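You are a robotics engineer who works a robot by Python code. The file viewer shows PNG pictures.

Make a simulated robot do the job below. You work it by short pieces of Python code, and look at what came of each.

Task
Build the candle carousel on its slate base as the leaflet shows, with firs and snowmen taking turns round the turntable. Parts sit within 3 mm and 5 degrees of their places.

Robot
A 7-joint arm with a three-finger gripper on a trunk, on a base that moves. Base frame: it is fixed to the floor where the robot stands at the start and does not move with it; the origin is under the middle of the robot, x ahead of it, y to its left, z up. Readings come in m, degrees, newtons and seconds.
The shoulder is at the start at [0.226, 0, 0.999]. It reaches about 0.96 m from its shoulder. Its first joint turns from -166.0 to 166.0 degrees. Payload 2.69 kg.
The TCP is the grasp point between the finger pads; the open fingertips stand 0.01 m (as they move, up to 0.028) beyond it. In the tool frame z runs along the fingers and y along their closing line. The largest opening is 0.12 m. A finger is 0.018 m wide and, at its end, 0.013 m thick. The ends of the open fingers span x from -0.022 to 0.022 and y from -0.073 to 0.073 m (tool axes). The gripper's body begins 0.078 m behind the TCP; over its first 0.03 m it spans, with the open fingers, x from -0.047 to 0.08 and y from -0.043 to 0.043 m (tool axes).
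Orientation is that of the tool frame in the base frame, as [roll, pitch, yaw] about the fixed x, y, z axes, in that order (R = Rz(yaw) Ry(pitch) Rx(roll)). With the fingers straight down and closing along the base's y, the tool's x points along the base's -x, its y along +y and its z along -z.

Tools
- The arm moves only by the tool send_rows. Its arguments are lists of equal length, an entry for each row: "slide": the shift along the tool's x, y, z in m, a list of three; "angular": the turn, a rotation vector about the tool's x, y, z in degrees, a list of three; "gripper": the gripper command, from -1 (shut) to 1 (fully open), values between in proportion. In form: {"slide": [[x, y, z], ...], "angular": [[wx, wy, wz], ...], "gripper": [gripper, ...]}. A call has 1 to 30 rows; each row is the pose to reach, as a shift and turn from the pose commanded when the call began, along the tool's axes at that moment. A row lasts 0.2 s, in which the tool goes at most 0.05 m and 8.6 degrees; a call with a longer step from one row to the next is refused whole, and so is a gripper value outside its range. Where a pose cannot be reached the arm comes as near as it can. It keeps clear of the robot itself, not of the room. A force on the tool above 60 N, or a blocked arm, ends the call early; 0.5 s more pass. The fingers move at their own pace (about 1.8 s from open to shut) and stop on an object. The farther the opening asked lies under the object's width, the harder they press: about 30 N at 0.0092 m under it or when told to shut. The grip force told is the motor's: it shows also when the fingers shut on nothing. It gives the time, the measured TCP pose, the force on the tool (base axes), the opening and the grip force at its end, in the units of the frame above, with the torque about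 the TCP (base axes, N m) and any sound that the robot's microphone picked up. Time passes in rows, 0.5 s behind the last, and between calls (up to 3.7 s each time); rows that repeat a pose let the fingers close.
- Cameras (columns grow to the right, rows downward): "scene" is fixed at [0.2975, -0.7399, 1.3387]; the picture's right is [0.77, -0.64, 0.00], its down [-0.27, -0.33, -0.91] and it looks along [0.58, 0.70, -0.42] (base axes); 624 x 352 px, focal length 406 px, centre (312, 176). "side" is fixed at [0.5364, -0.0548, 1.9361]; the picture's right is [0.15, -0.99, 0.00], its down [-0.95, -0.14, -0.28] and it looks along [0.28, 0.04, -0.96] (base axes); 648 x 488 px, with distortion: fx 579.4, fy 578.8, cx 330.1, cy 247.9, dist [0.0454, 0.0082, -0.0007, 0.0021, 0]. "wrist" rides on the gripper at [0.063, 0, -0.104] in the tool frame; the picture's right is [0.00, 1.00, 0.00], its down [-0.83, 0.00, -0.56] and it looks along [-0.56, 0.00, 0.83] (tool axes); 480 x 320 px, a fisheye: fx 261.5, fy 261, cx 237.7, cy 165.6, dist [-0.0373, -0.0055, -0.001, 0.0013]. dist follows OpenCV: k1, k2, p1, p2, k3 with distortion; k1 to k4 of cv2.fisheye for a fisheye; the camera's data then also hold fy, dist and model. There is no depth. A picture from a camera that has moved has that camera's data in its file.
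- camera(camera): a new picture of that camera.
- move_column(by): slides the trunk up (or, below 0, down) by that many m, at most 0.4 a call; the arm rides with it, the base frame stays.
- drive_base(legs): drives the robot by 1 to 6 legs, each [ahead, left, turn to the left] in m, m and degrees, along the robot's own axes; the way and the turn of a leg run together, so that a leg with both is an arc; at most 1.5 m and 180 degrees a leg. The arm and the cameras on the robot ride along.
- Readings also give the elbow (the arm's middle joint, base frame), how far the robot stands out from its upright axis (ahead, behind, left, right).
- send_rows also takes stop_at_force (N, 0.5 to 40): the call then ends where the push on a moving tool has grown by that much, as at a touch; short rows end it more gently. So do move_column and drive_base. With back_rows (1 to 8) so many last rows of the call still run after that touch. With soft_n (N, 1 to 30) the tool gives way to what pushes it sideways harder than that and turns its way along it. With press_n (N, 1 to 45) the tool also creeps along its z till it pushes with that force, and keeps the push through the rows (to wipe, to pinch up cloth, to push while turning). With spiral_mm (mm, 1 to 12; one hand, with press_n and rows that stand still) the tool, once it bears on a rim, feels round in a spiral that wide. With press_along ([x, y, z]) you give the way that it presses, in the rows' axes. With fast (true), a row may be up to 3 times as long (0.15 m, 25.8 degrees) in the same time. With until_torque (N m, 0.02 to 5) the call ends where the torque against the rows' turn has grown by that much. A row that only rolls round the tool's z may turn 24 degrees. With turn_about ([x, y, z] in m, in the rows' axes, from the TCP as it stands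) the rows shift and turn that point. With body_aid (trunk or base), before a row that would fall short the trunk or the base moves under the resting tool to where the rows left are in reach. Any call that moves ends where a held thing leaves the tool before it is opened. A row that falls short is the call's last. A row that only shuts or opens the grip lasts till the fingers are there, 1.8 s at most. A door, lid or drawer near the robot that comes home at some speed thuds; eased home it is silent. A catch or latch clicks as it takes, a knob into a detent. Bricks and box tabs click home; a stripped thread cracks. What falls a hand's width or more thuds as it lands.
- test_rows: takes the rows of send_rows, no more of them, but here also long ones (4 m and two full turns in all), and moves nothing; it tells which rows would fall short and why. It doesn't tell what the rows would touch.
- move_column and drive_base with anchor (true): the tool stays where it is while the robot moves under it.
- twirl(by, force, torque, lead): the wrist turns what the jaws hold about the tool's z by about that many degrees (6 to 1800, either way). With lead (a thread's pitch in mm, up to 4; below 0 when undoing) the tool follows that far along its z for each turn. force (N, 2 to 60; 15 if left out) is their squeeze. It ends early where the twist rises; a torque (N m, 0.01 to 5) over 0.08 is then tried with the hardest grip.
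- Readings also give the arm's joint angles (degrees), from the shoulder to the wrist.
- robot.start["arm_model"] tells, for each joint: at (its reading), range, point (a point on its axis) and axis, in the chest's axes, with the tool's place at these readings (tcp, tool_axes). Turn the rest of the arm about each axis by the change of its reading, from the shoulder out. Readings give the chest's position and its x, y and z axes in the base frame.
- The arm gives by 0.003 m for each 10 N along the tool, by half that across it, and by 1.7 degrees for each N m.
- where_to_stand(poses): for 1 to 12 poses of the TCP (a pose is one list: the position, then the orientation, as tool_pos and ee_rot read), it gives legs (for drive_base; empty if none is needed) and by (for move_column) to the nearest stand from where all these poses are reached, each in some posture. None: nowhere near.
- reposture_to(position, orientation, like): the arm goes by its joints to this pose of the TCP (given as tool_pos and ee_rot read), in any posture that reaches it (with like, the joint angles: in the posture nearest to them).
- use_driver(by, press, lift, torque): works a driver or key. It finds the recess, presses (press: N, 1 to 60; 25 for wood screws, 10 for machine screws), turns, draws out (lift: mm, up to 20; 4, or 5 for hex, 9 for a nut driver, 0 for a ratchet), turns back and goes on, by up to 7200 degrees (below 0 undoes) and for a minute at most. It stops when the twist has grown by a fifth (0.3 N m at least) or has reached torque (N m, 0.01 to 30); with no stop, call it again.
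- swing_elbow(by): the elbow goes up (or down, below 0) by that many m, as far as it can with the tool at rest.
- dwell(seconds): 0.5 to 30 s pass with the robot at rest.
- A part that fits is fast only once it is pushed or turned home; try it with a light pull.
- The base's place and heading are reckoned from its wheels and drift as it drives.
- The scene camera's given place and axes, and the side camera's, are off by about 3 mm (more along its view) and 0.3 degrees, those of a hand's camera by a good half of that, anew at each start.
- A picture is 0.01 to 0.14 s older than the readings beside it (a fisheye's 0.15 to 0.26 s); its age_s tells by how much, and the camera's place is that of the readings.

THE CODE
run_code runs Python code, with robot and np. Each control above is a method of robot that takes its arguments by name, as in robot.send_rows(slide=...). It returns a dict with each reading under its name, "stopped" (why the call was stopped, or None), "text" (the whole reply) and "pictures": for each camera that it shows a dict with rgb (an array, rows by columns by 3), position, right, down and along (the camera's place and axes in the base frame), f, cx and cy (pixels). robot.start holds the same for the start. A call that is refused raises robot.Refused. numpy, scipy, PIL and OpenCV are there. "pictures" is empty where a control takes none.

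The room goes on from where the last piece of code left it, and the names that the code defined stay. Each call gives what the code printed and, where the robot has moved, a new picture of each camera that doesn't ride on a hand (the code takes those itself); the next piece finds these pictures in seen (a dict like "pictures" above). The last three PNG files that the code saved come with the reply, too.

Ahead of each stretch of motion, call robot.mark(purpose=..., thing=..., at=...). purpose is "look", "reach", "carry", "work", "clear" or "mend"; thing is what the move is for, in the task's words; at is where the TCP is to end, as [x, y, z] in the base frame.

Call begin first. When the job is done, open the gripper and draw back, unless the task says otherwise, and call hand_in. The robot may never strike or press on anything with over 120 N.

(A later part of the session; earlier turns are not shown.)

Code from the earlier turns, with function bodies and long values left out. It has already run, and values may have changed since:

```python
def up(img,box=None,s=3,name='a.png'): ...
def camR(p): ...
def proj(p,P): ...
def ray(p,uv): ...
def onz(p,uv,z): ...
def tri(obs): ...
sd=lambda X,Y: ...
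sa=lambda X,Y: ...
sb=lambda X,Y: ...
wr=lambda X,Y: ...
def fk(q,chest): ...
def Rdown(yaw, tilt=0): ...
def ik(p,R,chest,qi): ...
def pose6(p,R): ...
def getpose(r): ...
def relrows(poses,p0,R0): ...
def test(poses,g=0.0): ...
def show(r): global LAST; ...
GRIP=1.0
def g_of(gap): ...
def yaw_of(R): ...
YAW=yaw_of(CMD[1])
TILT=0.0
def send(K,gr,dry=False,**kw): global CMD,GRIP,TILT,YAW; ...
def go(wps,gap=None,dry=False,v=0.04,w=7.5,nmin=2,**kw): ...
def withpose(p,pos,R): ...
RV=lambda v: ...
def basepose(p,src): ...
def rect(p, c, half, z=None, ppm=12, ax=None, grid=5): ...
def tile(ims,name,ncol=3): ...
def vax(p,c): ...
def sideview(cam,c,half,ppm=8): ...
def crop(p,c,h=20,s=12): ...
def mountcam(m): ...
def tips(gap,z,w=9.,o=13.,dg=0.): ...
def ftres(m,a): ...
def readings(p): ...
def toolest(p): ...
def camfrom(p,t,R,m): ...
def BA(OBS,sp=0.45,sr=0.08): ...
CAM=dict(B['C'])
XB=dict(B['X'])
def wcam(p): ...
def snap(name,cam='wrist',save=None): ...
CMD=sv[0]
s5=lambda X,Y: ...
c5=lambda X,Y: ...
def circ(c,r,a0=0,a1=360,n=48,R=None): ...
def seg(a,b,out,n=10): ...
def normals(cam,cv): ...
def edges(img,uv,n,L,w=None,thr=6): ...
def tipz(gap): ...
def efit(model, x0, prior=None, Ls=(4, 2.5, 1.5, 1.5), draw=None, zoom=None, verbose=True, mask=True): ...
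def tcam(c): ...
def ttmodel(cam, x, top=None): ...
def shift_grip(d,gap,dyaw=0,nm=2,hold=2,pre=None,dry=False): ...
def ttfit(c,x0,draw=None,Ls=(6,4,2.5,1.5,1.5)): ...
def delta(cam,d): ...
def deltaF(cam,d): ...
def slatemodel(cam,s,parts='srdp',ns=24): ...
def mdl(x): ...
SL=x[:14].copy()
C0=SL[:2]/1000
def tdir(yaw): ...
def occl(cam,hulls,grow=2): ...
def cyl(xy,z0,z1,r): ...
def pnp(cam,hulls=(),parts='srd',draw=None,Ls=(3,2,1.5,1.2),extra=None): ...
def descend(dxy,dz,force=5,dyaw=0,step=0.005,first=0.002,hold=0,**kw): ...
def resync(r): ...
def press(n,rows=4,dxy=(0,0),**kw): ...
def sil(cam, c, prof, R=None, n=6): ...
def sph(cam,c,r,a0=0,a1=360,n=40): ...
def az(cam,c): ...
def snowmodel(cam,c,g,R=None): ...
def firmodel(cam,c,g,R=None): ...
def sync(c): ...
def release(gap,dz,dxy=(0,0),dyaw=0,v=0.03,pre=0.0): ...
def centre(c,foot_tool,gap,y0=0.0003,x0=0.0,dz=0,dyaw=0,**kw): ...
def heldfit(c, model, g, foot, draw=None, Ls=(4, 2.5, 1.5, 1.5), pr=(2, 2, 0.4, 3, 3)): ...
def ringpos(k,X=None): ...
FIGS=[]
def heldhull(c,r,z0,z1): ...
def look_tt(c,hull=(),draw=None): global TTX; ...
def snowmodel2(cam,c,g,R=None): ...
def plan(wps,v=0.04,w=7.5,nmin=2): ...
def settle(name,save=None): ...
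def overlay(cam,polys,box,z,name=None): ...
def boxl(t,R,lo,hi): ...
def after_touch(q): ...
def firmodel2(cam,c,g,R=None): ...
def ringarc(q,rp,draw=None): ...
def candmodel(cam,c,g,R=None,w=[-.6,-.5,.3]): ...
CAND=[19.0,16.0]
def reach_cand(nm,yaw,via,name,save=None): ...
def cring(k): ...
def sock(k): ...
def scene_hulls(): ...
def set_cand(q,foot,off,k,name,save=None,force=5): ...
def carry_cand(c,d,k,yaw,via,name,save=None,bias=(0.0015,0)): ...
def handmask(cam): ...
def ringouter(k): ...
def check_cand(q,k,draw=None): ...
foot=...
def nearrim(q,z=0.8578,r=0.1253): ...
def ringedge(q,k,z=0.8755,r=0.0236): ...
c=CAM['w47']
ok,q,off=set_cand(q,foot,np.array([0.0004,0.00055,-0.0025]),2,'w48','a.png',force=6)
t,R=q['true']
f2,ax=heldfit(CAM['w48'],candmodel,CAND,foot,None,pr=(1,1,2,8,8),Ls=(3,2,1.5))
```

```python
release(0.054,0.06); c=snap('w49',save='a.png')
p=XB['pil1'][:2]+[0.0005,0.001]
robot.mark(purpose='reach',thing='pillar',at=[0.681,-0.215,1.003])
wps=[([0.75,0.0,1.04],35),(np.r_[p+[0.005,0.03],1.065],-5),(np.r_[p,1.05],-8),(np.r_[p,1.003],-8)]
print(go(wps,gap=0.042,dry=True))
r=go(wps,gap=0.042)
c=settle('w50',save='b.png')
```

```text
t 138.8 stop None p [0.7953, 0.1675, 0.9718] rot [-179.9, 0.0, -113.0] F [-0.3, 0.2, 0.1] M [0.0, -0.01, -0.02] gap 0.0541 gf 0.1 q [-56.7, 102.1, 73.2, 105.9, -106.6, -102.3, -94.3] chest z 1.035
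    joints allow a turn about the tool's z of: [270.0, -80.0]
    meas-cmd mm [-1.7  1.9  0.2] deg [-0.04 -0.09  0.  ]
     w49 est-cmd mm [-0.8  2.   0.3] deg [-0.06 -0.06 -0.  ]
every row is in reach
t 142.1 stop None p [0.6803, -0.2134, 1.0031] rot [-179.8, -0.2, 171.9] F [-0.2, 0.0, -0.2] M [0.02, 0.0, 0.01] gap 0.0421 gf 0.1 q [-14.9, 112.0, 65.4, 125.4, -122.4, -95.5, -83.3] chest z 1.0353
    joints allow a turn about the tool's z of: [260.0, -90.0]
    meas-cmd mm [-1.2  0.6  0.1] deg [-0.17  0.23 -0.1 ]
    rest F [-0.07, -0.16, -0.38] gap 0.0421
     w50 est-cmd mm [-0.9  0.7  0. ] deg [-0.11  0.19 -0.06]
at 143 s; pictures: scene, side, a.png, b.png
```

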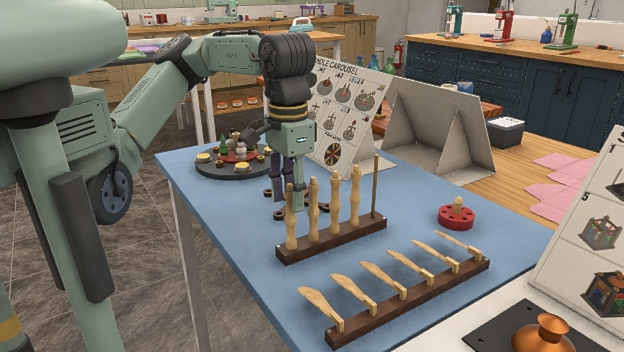

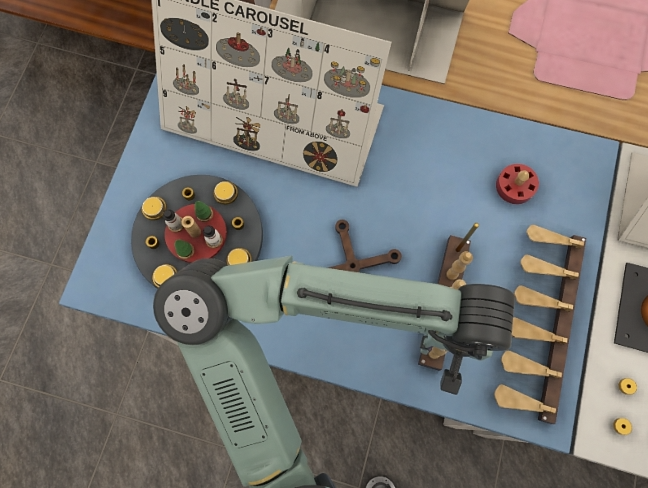

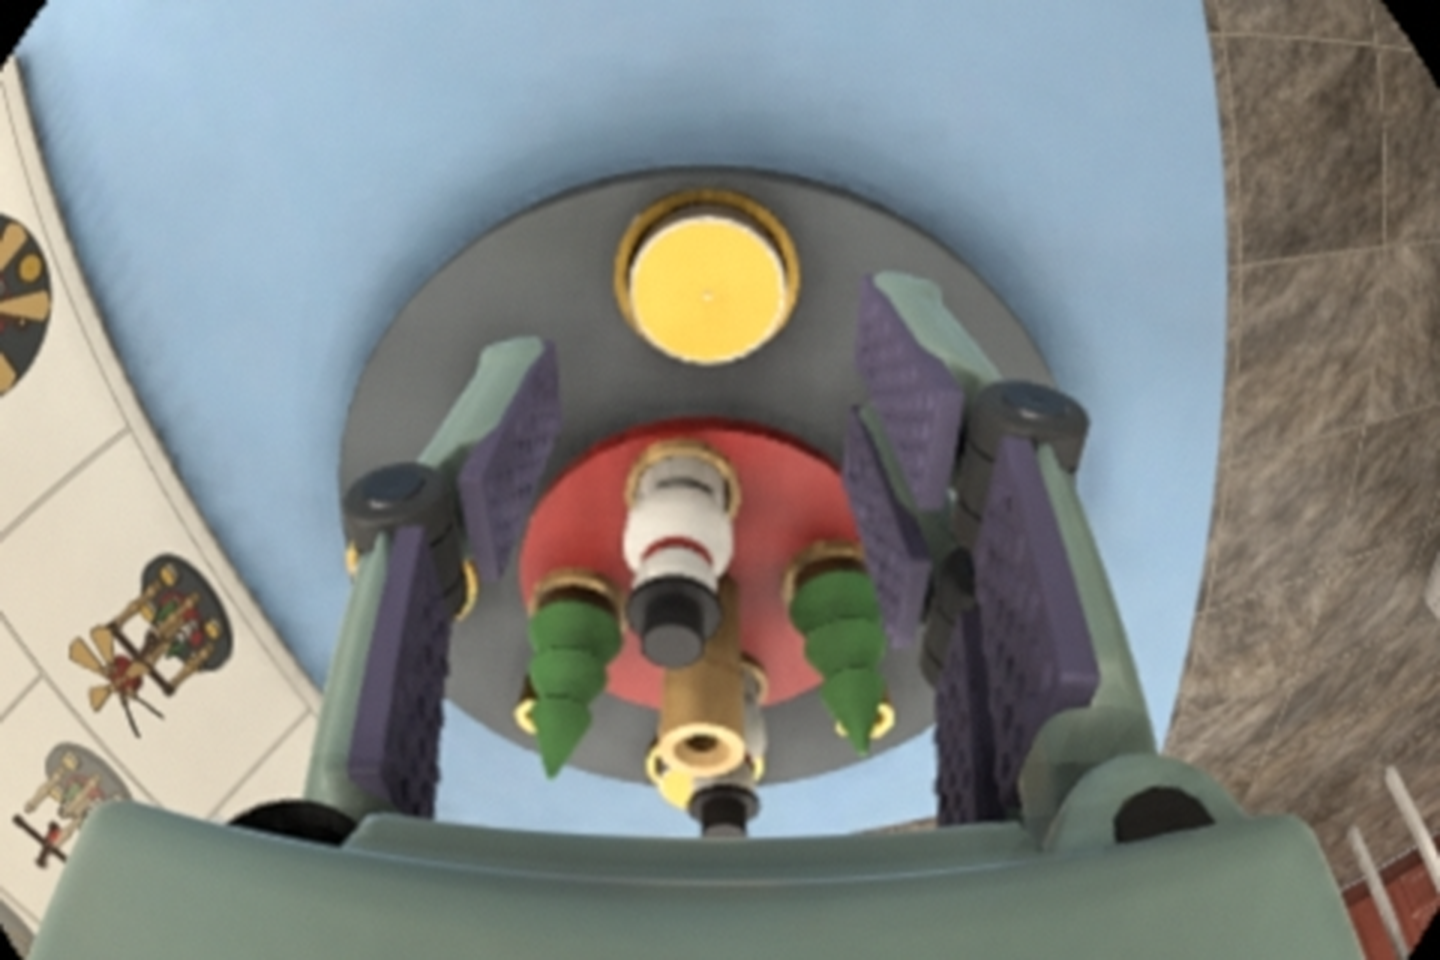

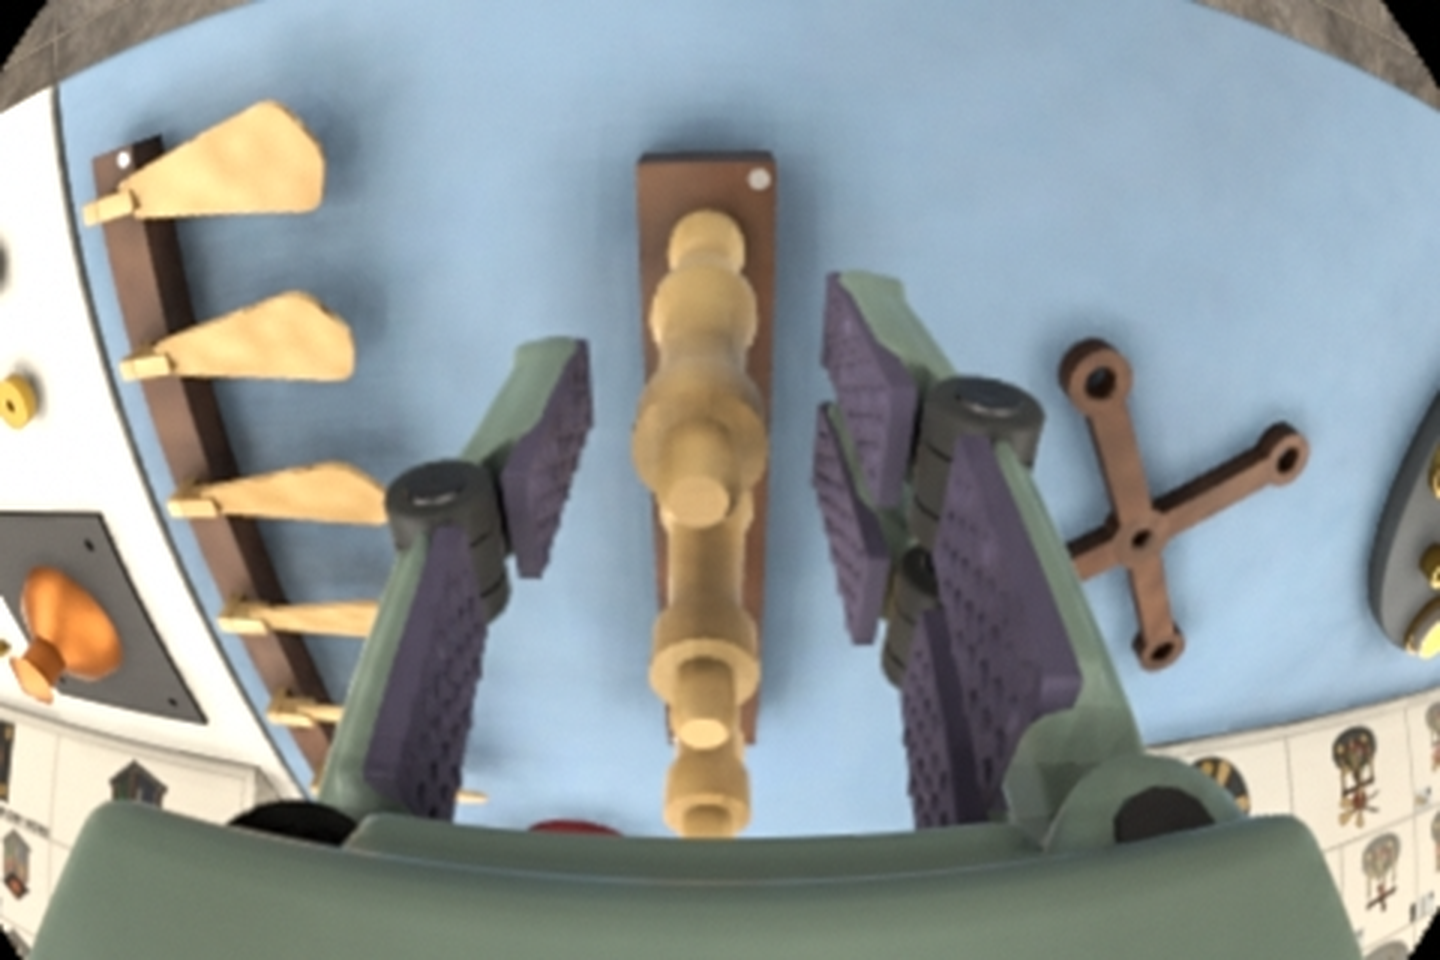

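```python
WW=[-.7,-.4,.5]
def pilmodel(cam,c,g,R=None):
    rb,rB,zB,rc,zc,rt,zt=g; R=np.eye(3) if R is None else R; Z=R[:,2]/1000; a=az(cam,c)
    return [(cam,circ(c,rb/1000,a+95,a+265,n=22,R=R),WW),
      (cam,circ(c+Z*zB,rB/1000,a+75,a+125,n=7,R=R),WW),(cam,circ(c+Z*zB,rB/1000,a-125,a-75,n=7,R=R),WW),
      (cam,circ(c+Z*zc,rc/1000,a+45,a+95,n=9,R=R),WW),(cam,circ(c+Z*zc,rc/1000,a-95,a-45,n=9,R=R),WW),
      (cam,circ(c+Z*zt,rt/1000,n=24,R=R),[-.4,-.4,-.3],0.7)]
x=efit(lambda x:pilmodel(c,x[:3]/1000,x[3:]),[680.9,-213.8,880.5,10.5,11.2,62,10.5,119,4.8,134],np.array([2,2,1,.3,.5,2,.3,1,.7,1]),Ls=(4,2.5,1.5,1.5),draw='a.png',mask=False)
PIL=x[3:].copy(); t,R=c['true']; print(R.T@(x[:3]/1000-t)*1000)
f,ax=heldfit(c,pilmodel,PIL,R.T@(x[:3]/1000-t),None,pr=(2,2,.5,2,2)); print('head',(f+ax*0.113)*1000)
```

```text
fit n 71 mad px 0.2 inl 0.9 x [ 679.83 -213.77  881.45   10.65   12.01   60.22   10.54  120.29    4.39  134.33] sd [0.31 0.07 0.78 0.16 0.09 0.82 0.1  0.53 0.05 0.5 ]
[  0.3736  -0.2774 121.5579]
   fit n 70 mad px 0.12 inl 1.0 x [  0.43  -0.75 121.58  -0.13  -0.13] sd [0.1  0.07 0.29 0.04 0.08]
head [ 0.6957 -0.49    8.5816]
at 143 s; pictures: a.png
```

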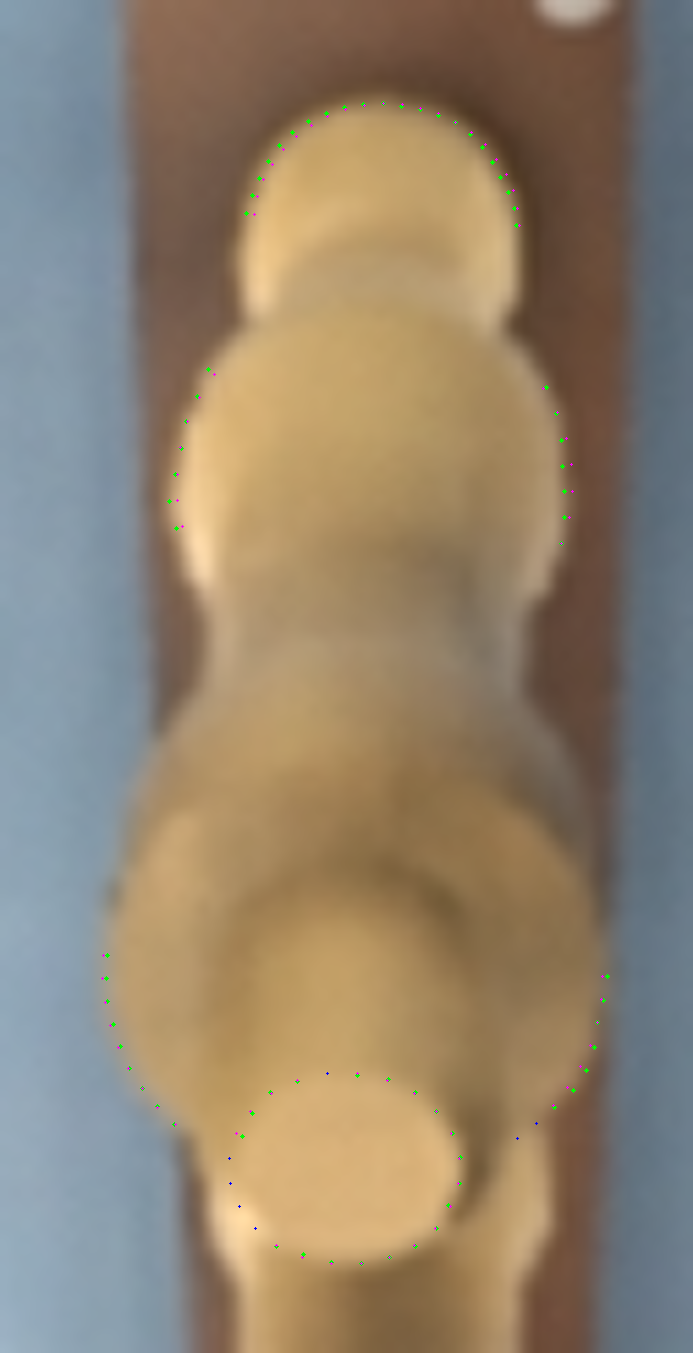

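```python
sync(c); head=f+ax*0.113
centre(c,head,0.010,nm=1,y0=0.00038,hold=3)
c=snap('w51'); f,ax=heldfit(c,pilmodel,PIL,f,None,pr=(2,2,.5,2,2))
robot.mark(purpose='carry',thing='pillar',at=list(np.round(sock(1)+[0,0,0.122],4)))
K=np.array([np.r_[CMD[0]+[0,0,z],YAW,TILT] for z in (0.004,0.009,0.014,0.019,0.024,0.029)])
r=send(K,[GRIP]*len(K),stop_at_force=14); resync(r)
c=snap('w52',save='a.png'); f,ax=heldfit(c,pilmodel,PIL,f,'b.png',pr=(2,2,1,2,2))
c2=snap('c52','scene'); up(c2['rgb'],(265,150,345,270),10,'c.png')
```

```text
t 144.1 stop None p [0.6794, -0.2155, 1.0028] rot [-179.8, -0.1, 171.9] F [-0.5, -0.3, -0.2] M [0.0, 0.02, -0.03] gap 0.0196 gf 24.2 q [-14.8, 112.1, 65.4, 125.4, -122.4, -95.5, -83.5] chest z 1.0353
    mean force: [-0.08, 0.16, 0.2] | joints allow a turn about the tool's z of: [260.0, -90.0]
    meas-cmd mm [-0.4 -1.4 -0.2] deg [-0.18  0.13 -0.1 ]
     w51 est-cmd mm [-0.6 -0.8 -0.2] deg [-0.12  0.19 -0.06]
   fit n 48 mad px 0.09 inl 0.98 x [ -0.03   0.29 121.93  -0.01  -0.09] sd [0.12 0.08 0.41 0.05 0.1 ]
t 145.7 stop None p [0.6797, -0.2134, 1.0312] rot [-179.8, -0.1, 171.9] F [-0.7, 0.3, -0.4] M [-0.02, -0.05, 0.03] gap 0.0196 gf 24.0 q [-14.8, 113.6, 62.1, 122.6, -125.3, -98.3, -82.8] chest z 1.0353
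    joints allow a turn about the tool's z of: [260.0, -90.0]
    meas-cmd mm [-0.1  0.7 -0.8] deg [-0.18  0.13 -0.1 ]
     w52 est-cmd mm [-0.6  1.  -0.1] deg [-0.18  0.23 -0.03]
   fit n 50 mad px 0.11 inl 0.98 x [ -0.     0.29 122.22  -0.02   0.01] sd [0.14 0.08 0.59 0.05 0.13]
at 146 s; pictures: scene, side, a.png, b.png, c.png
```

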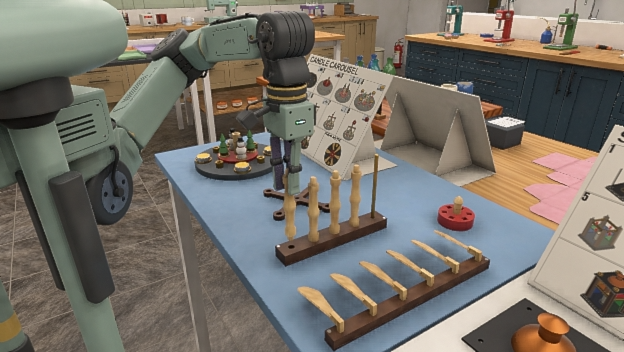

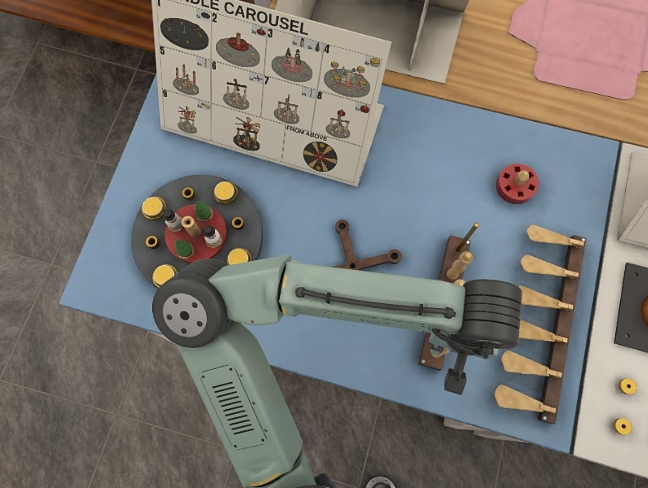

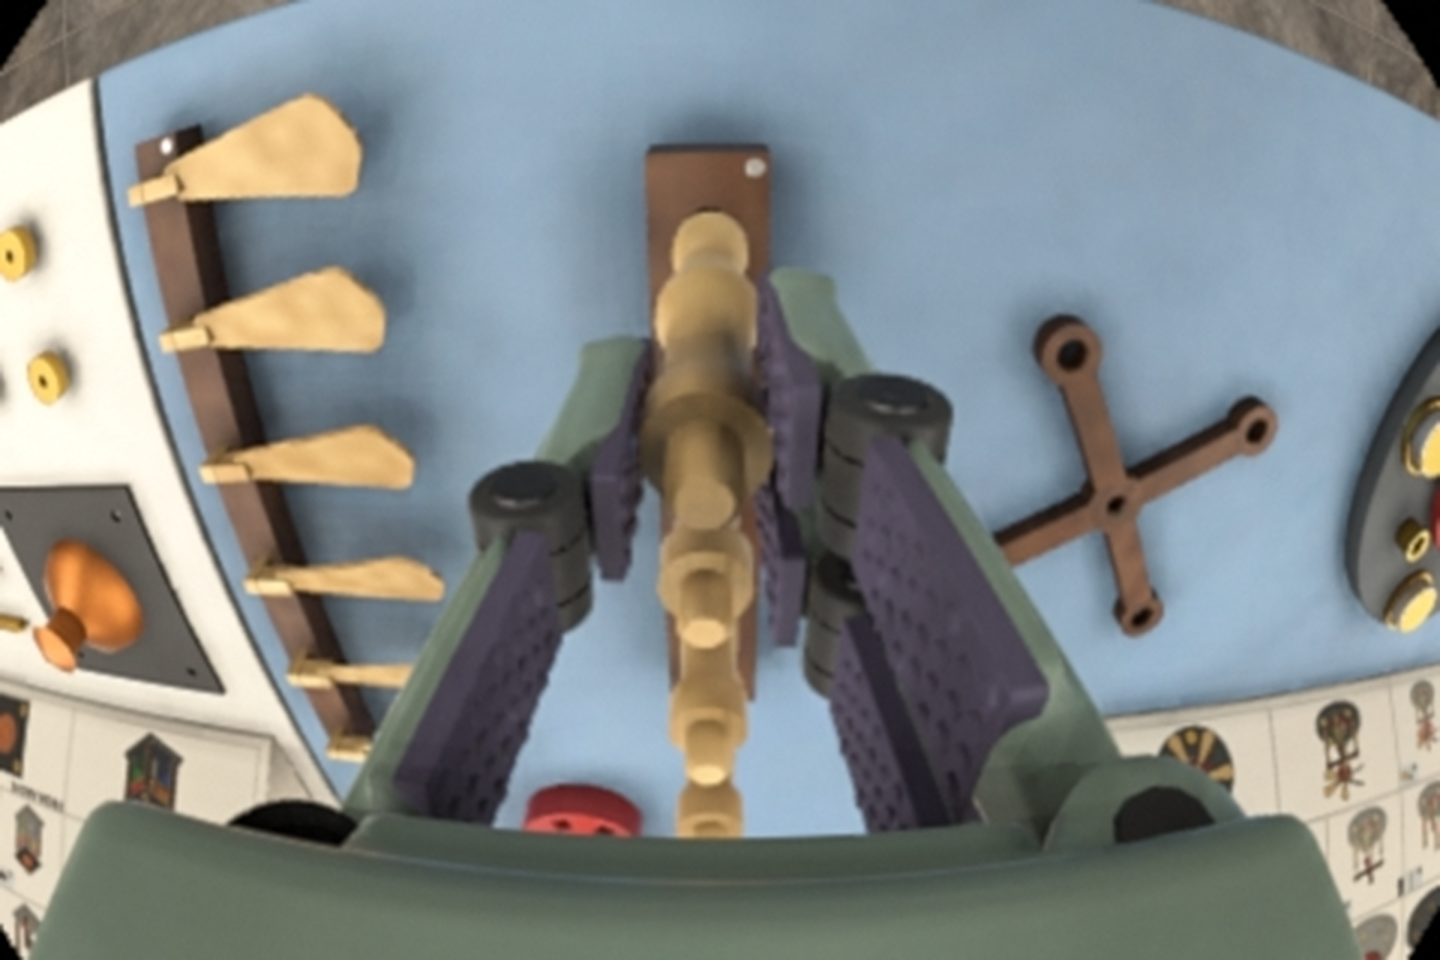

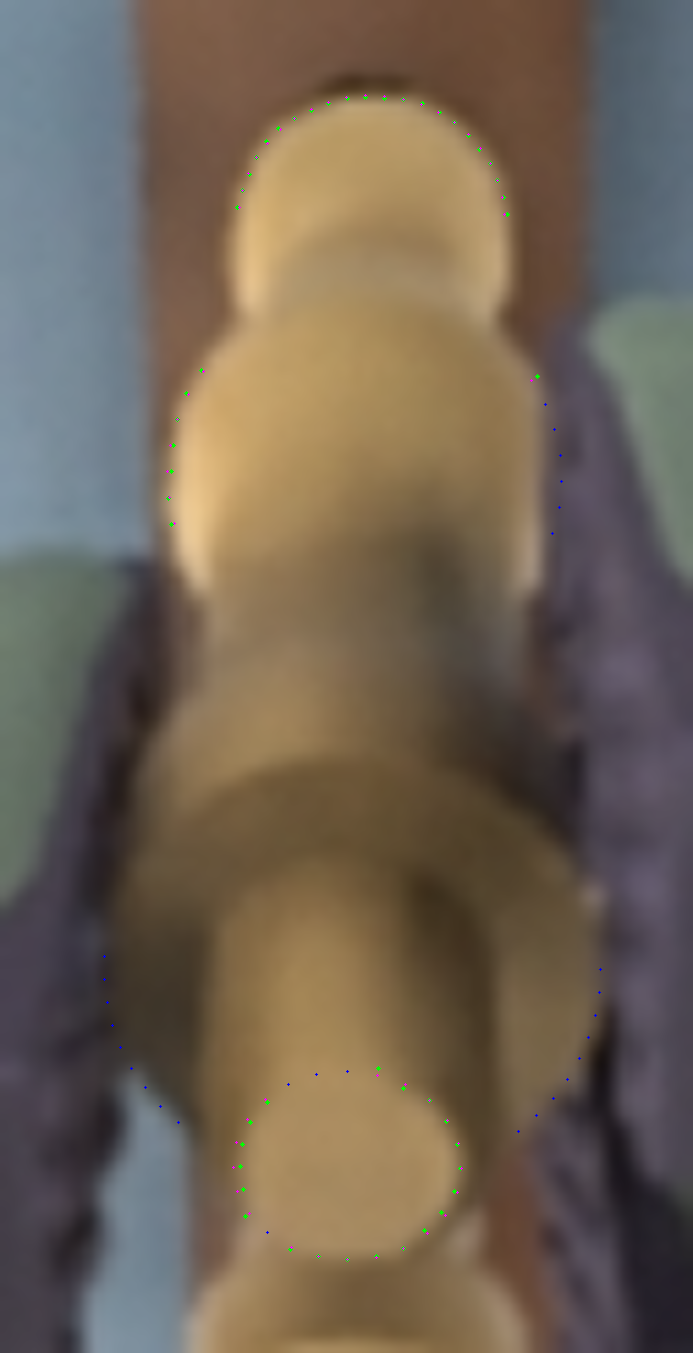

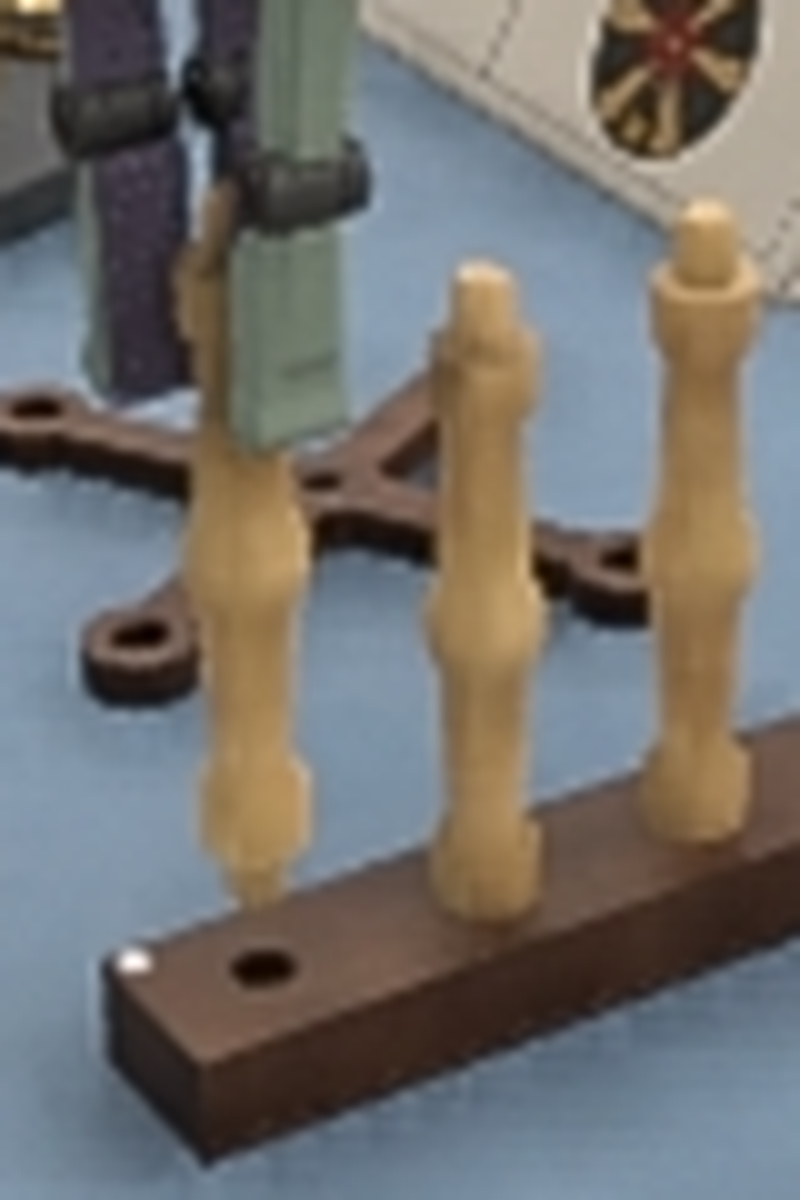

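```python
TEN=0.014
def pil_off(q,c,f0,k,draw=None):
    f,ax=heldfit(c,pilmodel,PIL,f0,draw,pr=(1.5,1.5,.3,1,1),Ls=(3,2,1.5)); t,R=q['true']
    tip=t+R@(f-ax*TEN); off=tip-sock(k); print('   tip off mm',np.round(off*1000,2),'lean',np.round(np.degrees((R@ax)[:2]),2)); return f,off
def carry_pil(f,k,via,yaw,name,bias=(0.001,0),save=None):
    tg=sock(k)+[-bias[0],-bias[1],TEN+0.004]-Rdown(yaw)@f
    wps=via+[(tg+[0,0,0.016],yaw),(tg,yaw)]; tx=go(wps,dry=True); assert 'every' in tx,tx
    go(wps,gap=0.004); c=settle(name,save=save)
    q=pnp(c,scene_hulls()+[heldhull(c,0.012,-0.012,0.137)]); f,off=pil_off(q,c,f,k,'b.png'); return q,f,off
sync(c)
q,f,off=carry_pil(f,1,[([0.682,-0.16,1.052],-8),([0.70,0.1,1.06],-8),([0.735,0.30,1.06],-8)],-8,'w53',save='a.png')
```

```text
t 149.6 stop None p [0.8052, 0.3324, 1.0321] rot [180.0, 0.0, 172.0] F [-0.1, 0.5, -0.9] M [0.02, -0.01, 0.01] gap 0.0196 gf 23.9 q [-57.8, 108.9, 77.4, 76.9, -106.3, -105.9, 10.2] chest z 1.0349
    joints allow a turn about the tool's z of: [160.0, -180.0]
    meas-cmd mm [ 0.9 -0.   0.4] deg [ 0. -0.  0.]
    rest F [0.02, -0.15, -0.42] gap 0.0196
     w53 est-cmd mm [1.1 0.  1.2] deg [-0.05 -0.01  0.03]
   fit n 81 mad px 0.09 inl 1.0 x [ 0.46  0.47 -1.02  0.06 -0.02 -0.02] sd [0.24 0.2  0.24 0.07 0.06 0.06]
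   true-cmd mm [1.61 0.5  0.2 ] deg [ 0.01 -0.04  0.01]
   fit n 48 mad px 0.22 inl 0.9 x [ -0.05   0.3  122.2   -0.03   0.05] sd [0.12 0.09 0.28 0.05 0.08]
   tip off mm [0.73 0.54 4.21] lean [0.02 0.01]
at 150 s; pictures: scene, side, a.png, b.png
```

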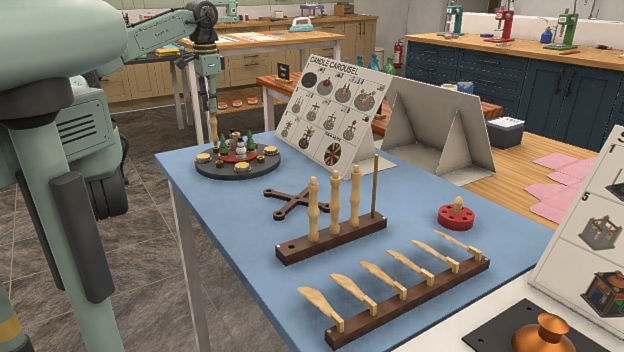

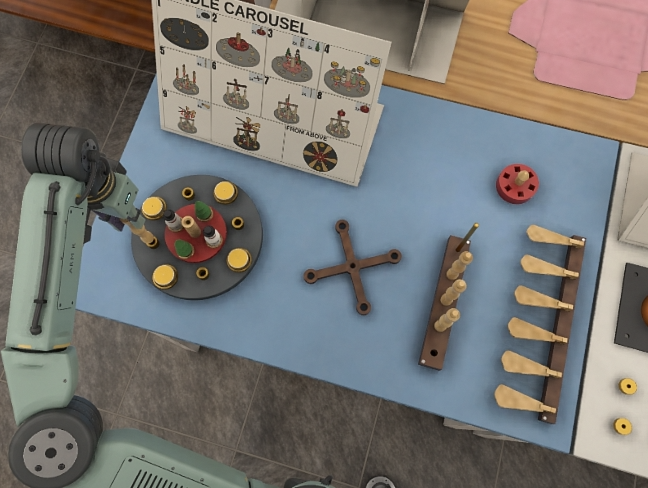

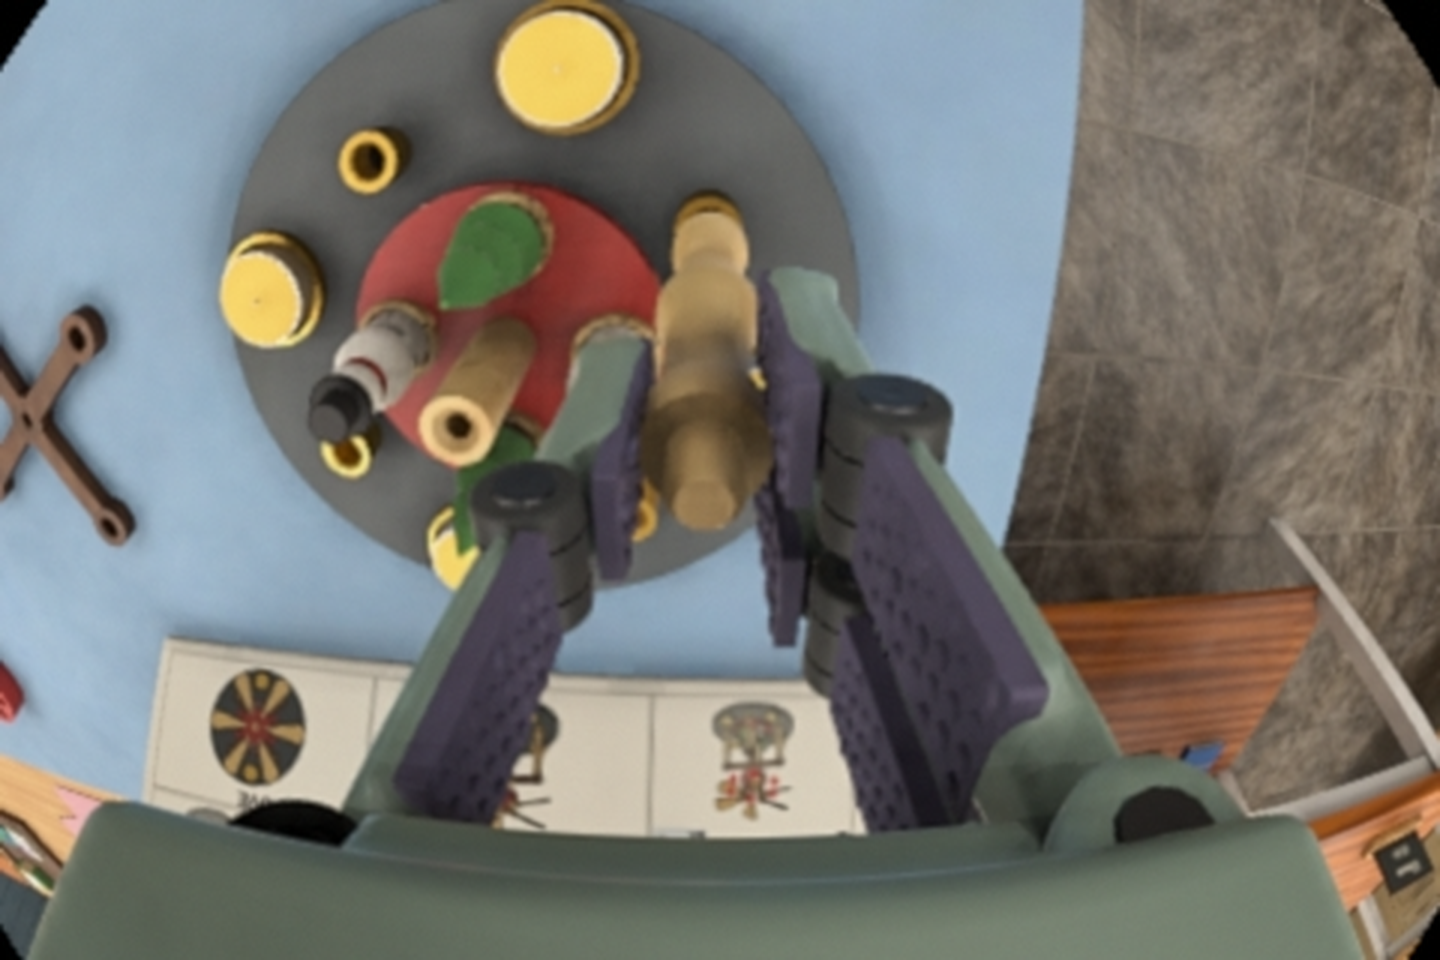

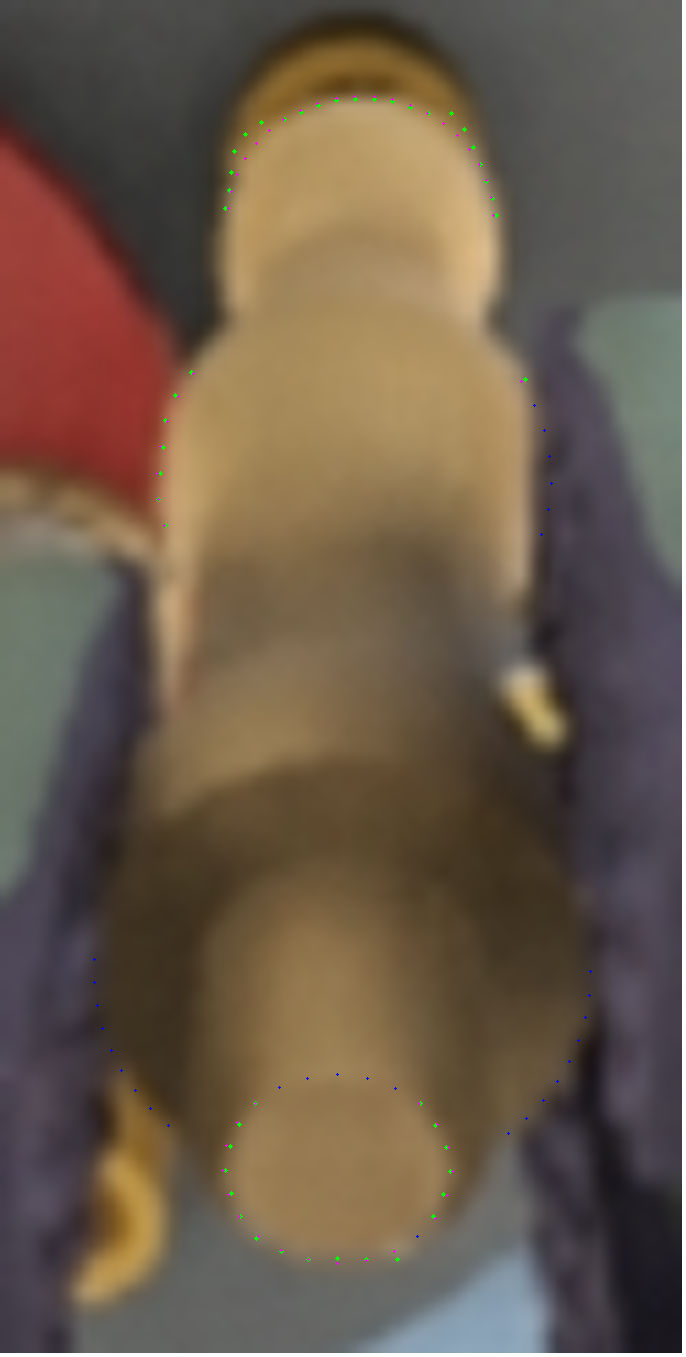

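```python
sync(q)
r=descend(-off[:2]*0.8,off[2]+TEN+0.003,force=8,step=0.003,first=0.0005)
c=snap('w54'); q=pnp(c,scene_hulls()+[heldhull(c,0.012,-0.012,0.137)]); f,off=pil_off(q,c,f,1,'b.png')
c2=snap('c54','scene'); up(c2['rgb'],(185,90,265,180),10,'c.png')
```

```text
t 152.1 stop None p [0.8048, 0.3312, 1.0126] rot [179.7, 0.1, 171.9] F [-0.1, 1.0, 3.5] M [0.16, -0.04, -0.06] gap 0.0196 gf 23.7 q [-58.7, 107.1, 77.8, 79.8, -104.9, -104.4, 8.8] chest z 1.035
    joints allow a turn about the tool's z of: [160.0, -180.0]
    meas-cmd mm [-0.5 -1.3  2. ] deg [ 0.28 -0.14 -0.1 ]
     w54 est-cmd mm [-0.3 -1.7  2.4] deg [ 0.21 -0.15 -0.04]
   fit n 81 mad px 0.11 inl 1.0 x [ 0.26  0.22 -0.14  0.03  0.03 -0.01] sd [0.21 0.18 0.19 0.06 0.06 0.06]
   true-cmd mm [-0.01 -1.48  2.29] deg [ 0.24 -0.12 -0.04]
   fit n 48 mad px 0.13 inl 0.98 x [ -0.03   0.79 122.23   0.23   0.11] sd [0.1  0.08 0.28 0.05 0.08]
   tip off mm [  0.37  -0.28 -14.73] lean [-0.04 -0.49]
at 152 s; pictures: scene, side, b.png, c.png
```

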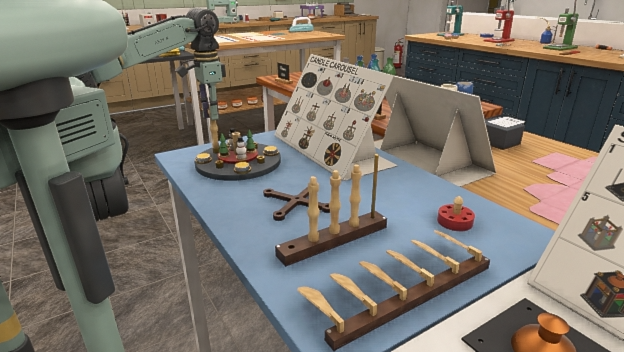

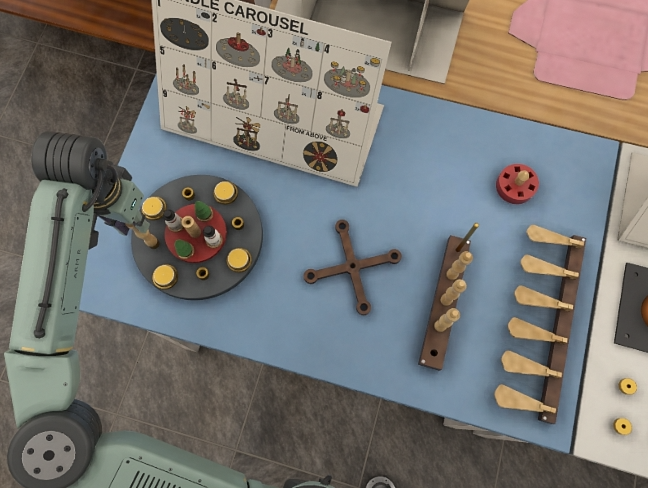

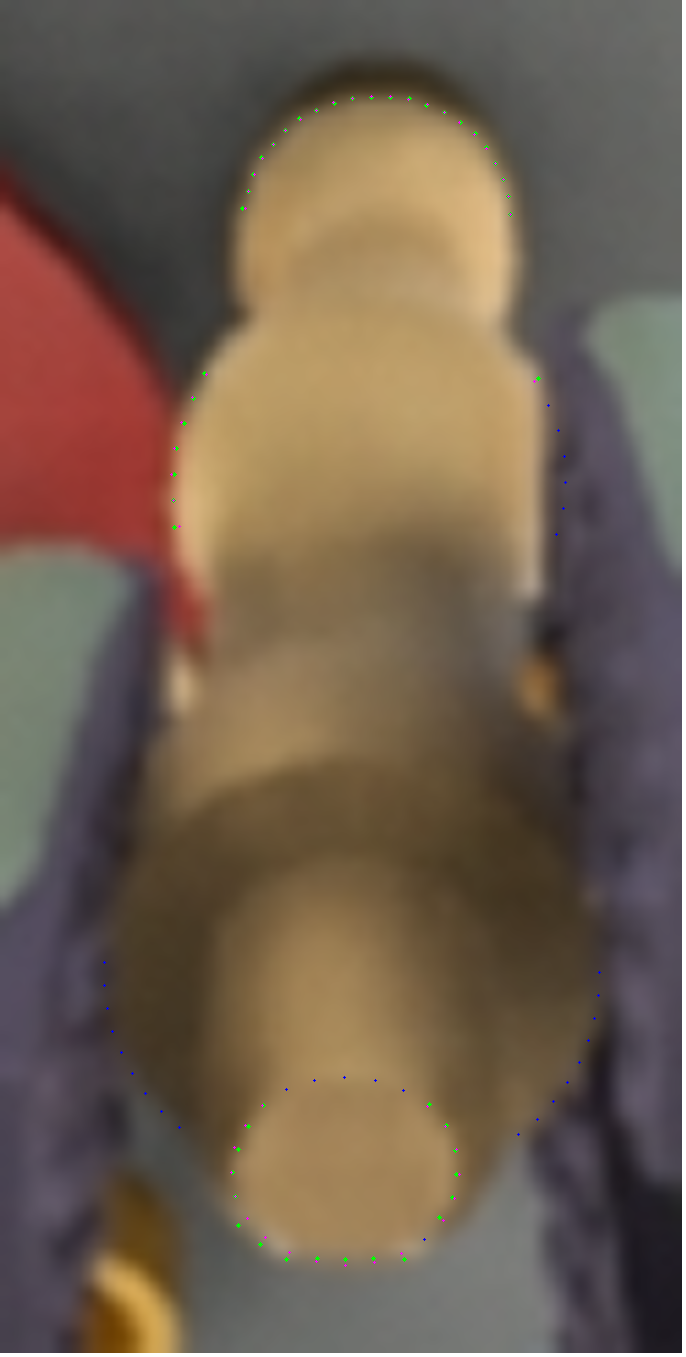

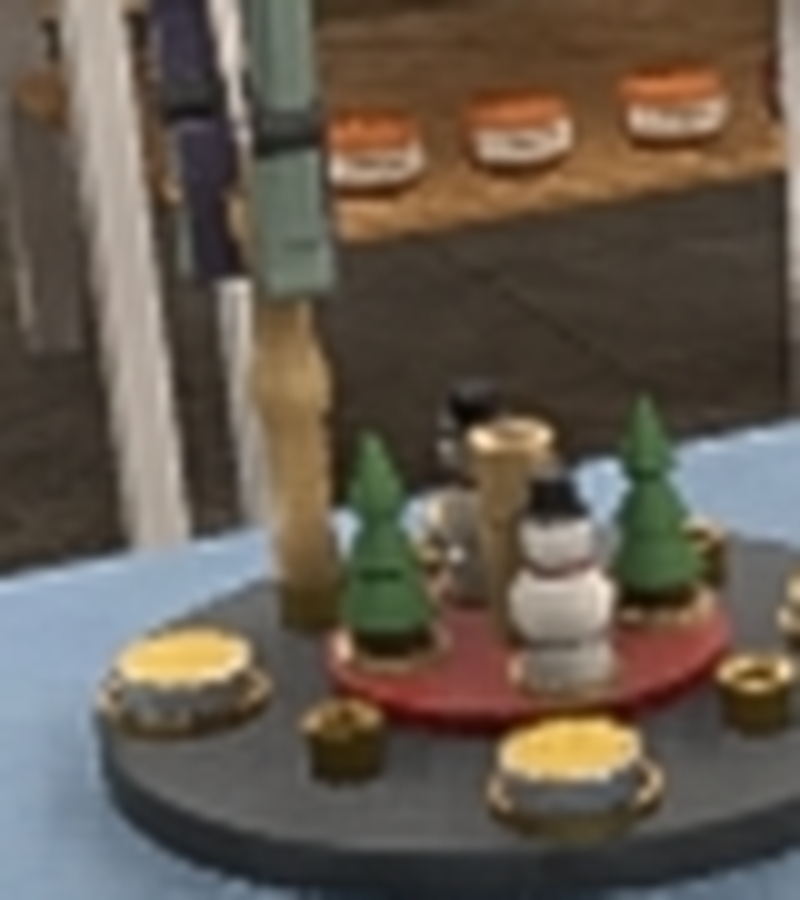

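```python
robot.mark(purpose='work',thing='pillar',at=[0.805,0.333,1.0125])
r=press(15,5,dxy=(0.0,0.0012))
c=snap('w55'); q=pnp(c,scene_hulls()+[heldhull(c,0.012,-0.012,0.137)]); f,off=pil_off(q,c,f,1)
print(r['text'])
```

```text
t 153.3 stop None p [0.805, 0.3319, 1.0127] rot [179.8, 0.2, 171.9] F [0.2, 0.2, 14.1] M [0.01, 0.06, -0.03] gap 0.0196 gf 23.6 q [-58.5, 106.9, 77.8, 79.4, -104.8, -104.5, 9.1] chest z 1.0352
    mean force: [0.62, 0.37, 13.24] | joints allow a turn about the tool's z of: [160.0, -180.0]
    meas-cmd mm [-0.3 -1.8  2.1] deg [ 0.17 -0.23 -0.1 ]
    sank mm -0.1
     w55 est-cmd mm [ 0.  -1.8  2.1] deg [ 0.15 -0.23 -0.09]
   fit n 80 mad px 0.12 inl 1.0 x [ 0.13 -0.1  -0.69  0.05  0.01  0.01] sd [0.22 0.18 0.19 0.06 0.06 0.06]
   true-cmd mm [ 0.18 -1.86  1.44] deg [ 0.2  -0.22 -0.08]
   fit n 47 mad px 0.15 inl 0.94 x [  0.12   0.07 122.13  -0.17   0.31] sd [0.1  0.08 0.28 0.05 0.08]
   tip off mm [  0.49  -0.34 -15.49] lean [ 0.11 -0.08]
clock: 153.3
tool_pos: [0.805, 0.3319, 1.0127]
ee_rot: [179.8, 0.2, 171.9]
contact_force: [0.2, 0.2, 14.1]
mean force: [0.62, 0.37, 13.24]
moment: [0.01, 0.06, -0.03]
finger_gap: 0.0196
grip_force: 23.6
joint angles: [-58.5, 106.9, 77.8, 79.4, -104.8, -104.5, 9.1]
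elbow: [0.46, 0.2931, 1.1461]
joints allow a turn about the tool's z of: [160.0, -180.0]
trunk travel left (down, up): [-0.612, 0.001]
robot x, y, heading: [0.1886, -0.1413, 25.6]
stands out: [0.811, 0.306, 0.341, 0.306]
chest position: [0.2974, -0.0896, 1.0352]
chest axes: [[0.9023, 0.4312, 0.0011], [-0.4312, 0.9023, 0.0002], [-0.0009, -0.0007, 1.0]]
at 153 s; pictures: scene, side
```

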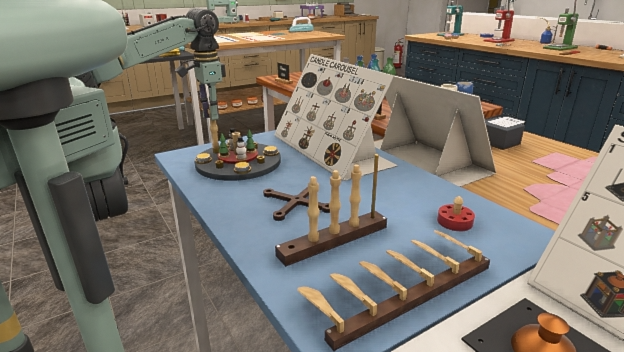

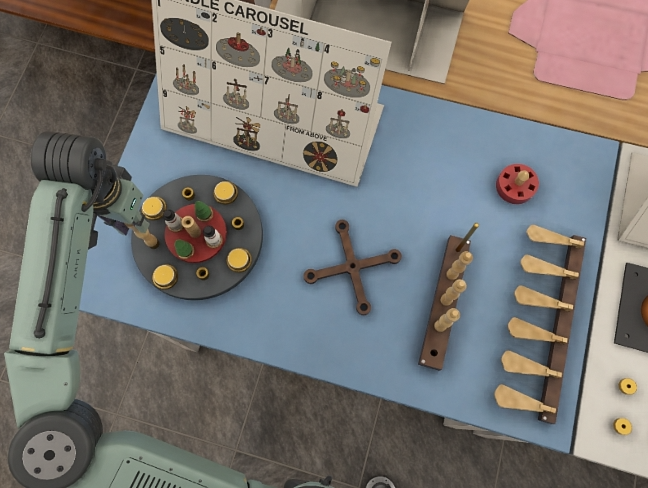

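```python
K=np.array([np.r_[CMD[0]+[0,0,z],YAW,TILT] for z in (0.003,0.0055,0.0075,0.0075,0.0075)])
r=send(K,[GRIP]*len(K))
c=snap('w56'); q=pnp(c,scene_hulls()+[heldhull(c,0.012,-0.012,0.137)]); f,off=pil_off(q,c,f,1)
```

```text
t 154.4 stop None p [0.8046, 0.3322, 1.0127] rot [-180.0, 0.1, 171.9] F [0.1, 0.2, 0.6] M [0.02, -0.03, -0.01] gap 0.0196 gf 23.3 q [-58.6, 106.9, 77.6, 79.4, -104.8, -104.7, 9.1] chest z 1.0359
    mean force: [0.61, -0.04, -0.07] | joints allow a turn about the tool's z of: [160.0, -180.0]
    meas-cmd mm [-0.7 -1.5 -5.4] deg [-0.01 -0.1  -0.1 ]
     w56 est-cmd mm [-0.3 -1.5 -5.3] deg [ 0.01 -0.11 -0.07]
   fit n 78 mad px 0.11 inl 1.0 x [ 0.13 -0.12 -0.79  0.09 -0.    0.02] sd [0.22 0.19 0.19 0.06 0.06 0.07]
   true-cmd mm [-0.22 -1.6  -6.12] deg [ 0.1  -0.11 -0.05]
   fit n 47 mad px 0.09 inl 0.94 x [ -0.31   0.15 122.05  -0.12   0.09] sd [0.1  0.08 0.28 0.05 0.08]
   tip off mm [  0.33  -0.3  -15.46] lean [-0.    0.01]
at 154 s; pictures: scene, side
```

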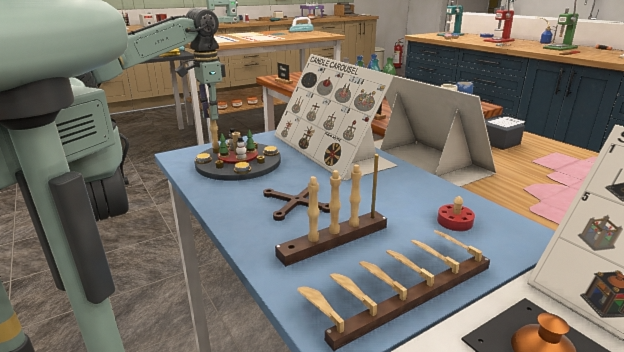

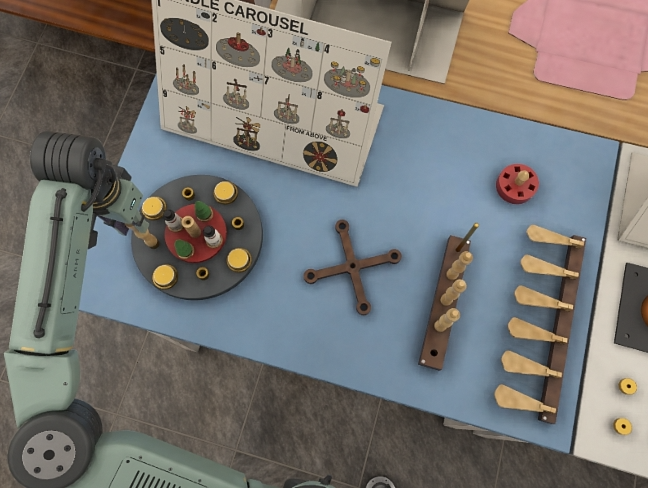

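```python
sync(q)
K=np.array([np.r_[CMD[0]+[0,0,z],YAW,TILT] for z in (0.0015,0.0027,0.0027,0.0027)])
r=send(K,[GRIP]*len(K))
c=snap('w57'); q=pnp(c,scene_hulls()+[heldhull(c,0.012,-0.012,0.137)]); f,off=pil_off(q,c,f,1)
```

```text
t 155.3 stop None p [0.804, 0.3321, 1.0157] rot [-180.0, 0.0, 171.9] F [0.8, -0.6, 0.1] M [0.0, 0.03, -0.02] gap 0.0196 gf 23.6 q [-58.4, 107.1, 77.4, 79.0, -104.9, -105.0, 9.2] chest z 1.036
    mean force: [-0.04, 0.23, -0.31] | joints allow a turn about the tool's z of: [160.0, -180.0]
    meas-cmd mm [-1.1  0.   1. ] deg [-0.   0.  -0.1]
     w57 est-cmd mm [-0.9  0.   1.1] deg [-0.06  0.05 -0.02]
   fit n 80 mad px 0.14 inl 1.0 x [ 0.89  0.29 -1.16  0.1  -0.06 -0.01] sd [0.22 0.19 0.19 0.06 0.06 0.07]
   true-cmd mm [-0.03  0.29 -0.08] deg [ 0.04 -0.01 -0.03]
   fit n 47 mad px 0.13 inl 0.94 x [ -0.43   0.16 121.97  -0.13   0.03] sd [0.1  0.08 0.28 0.05 0.08]
   tip off mm [  0.19  -0.16 -12.77] lean [0.04 0.08]
at 155 s; pictures: scene, side
```

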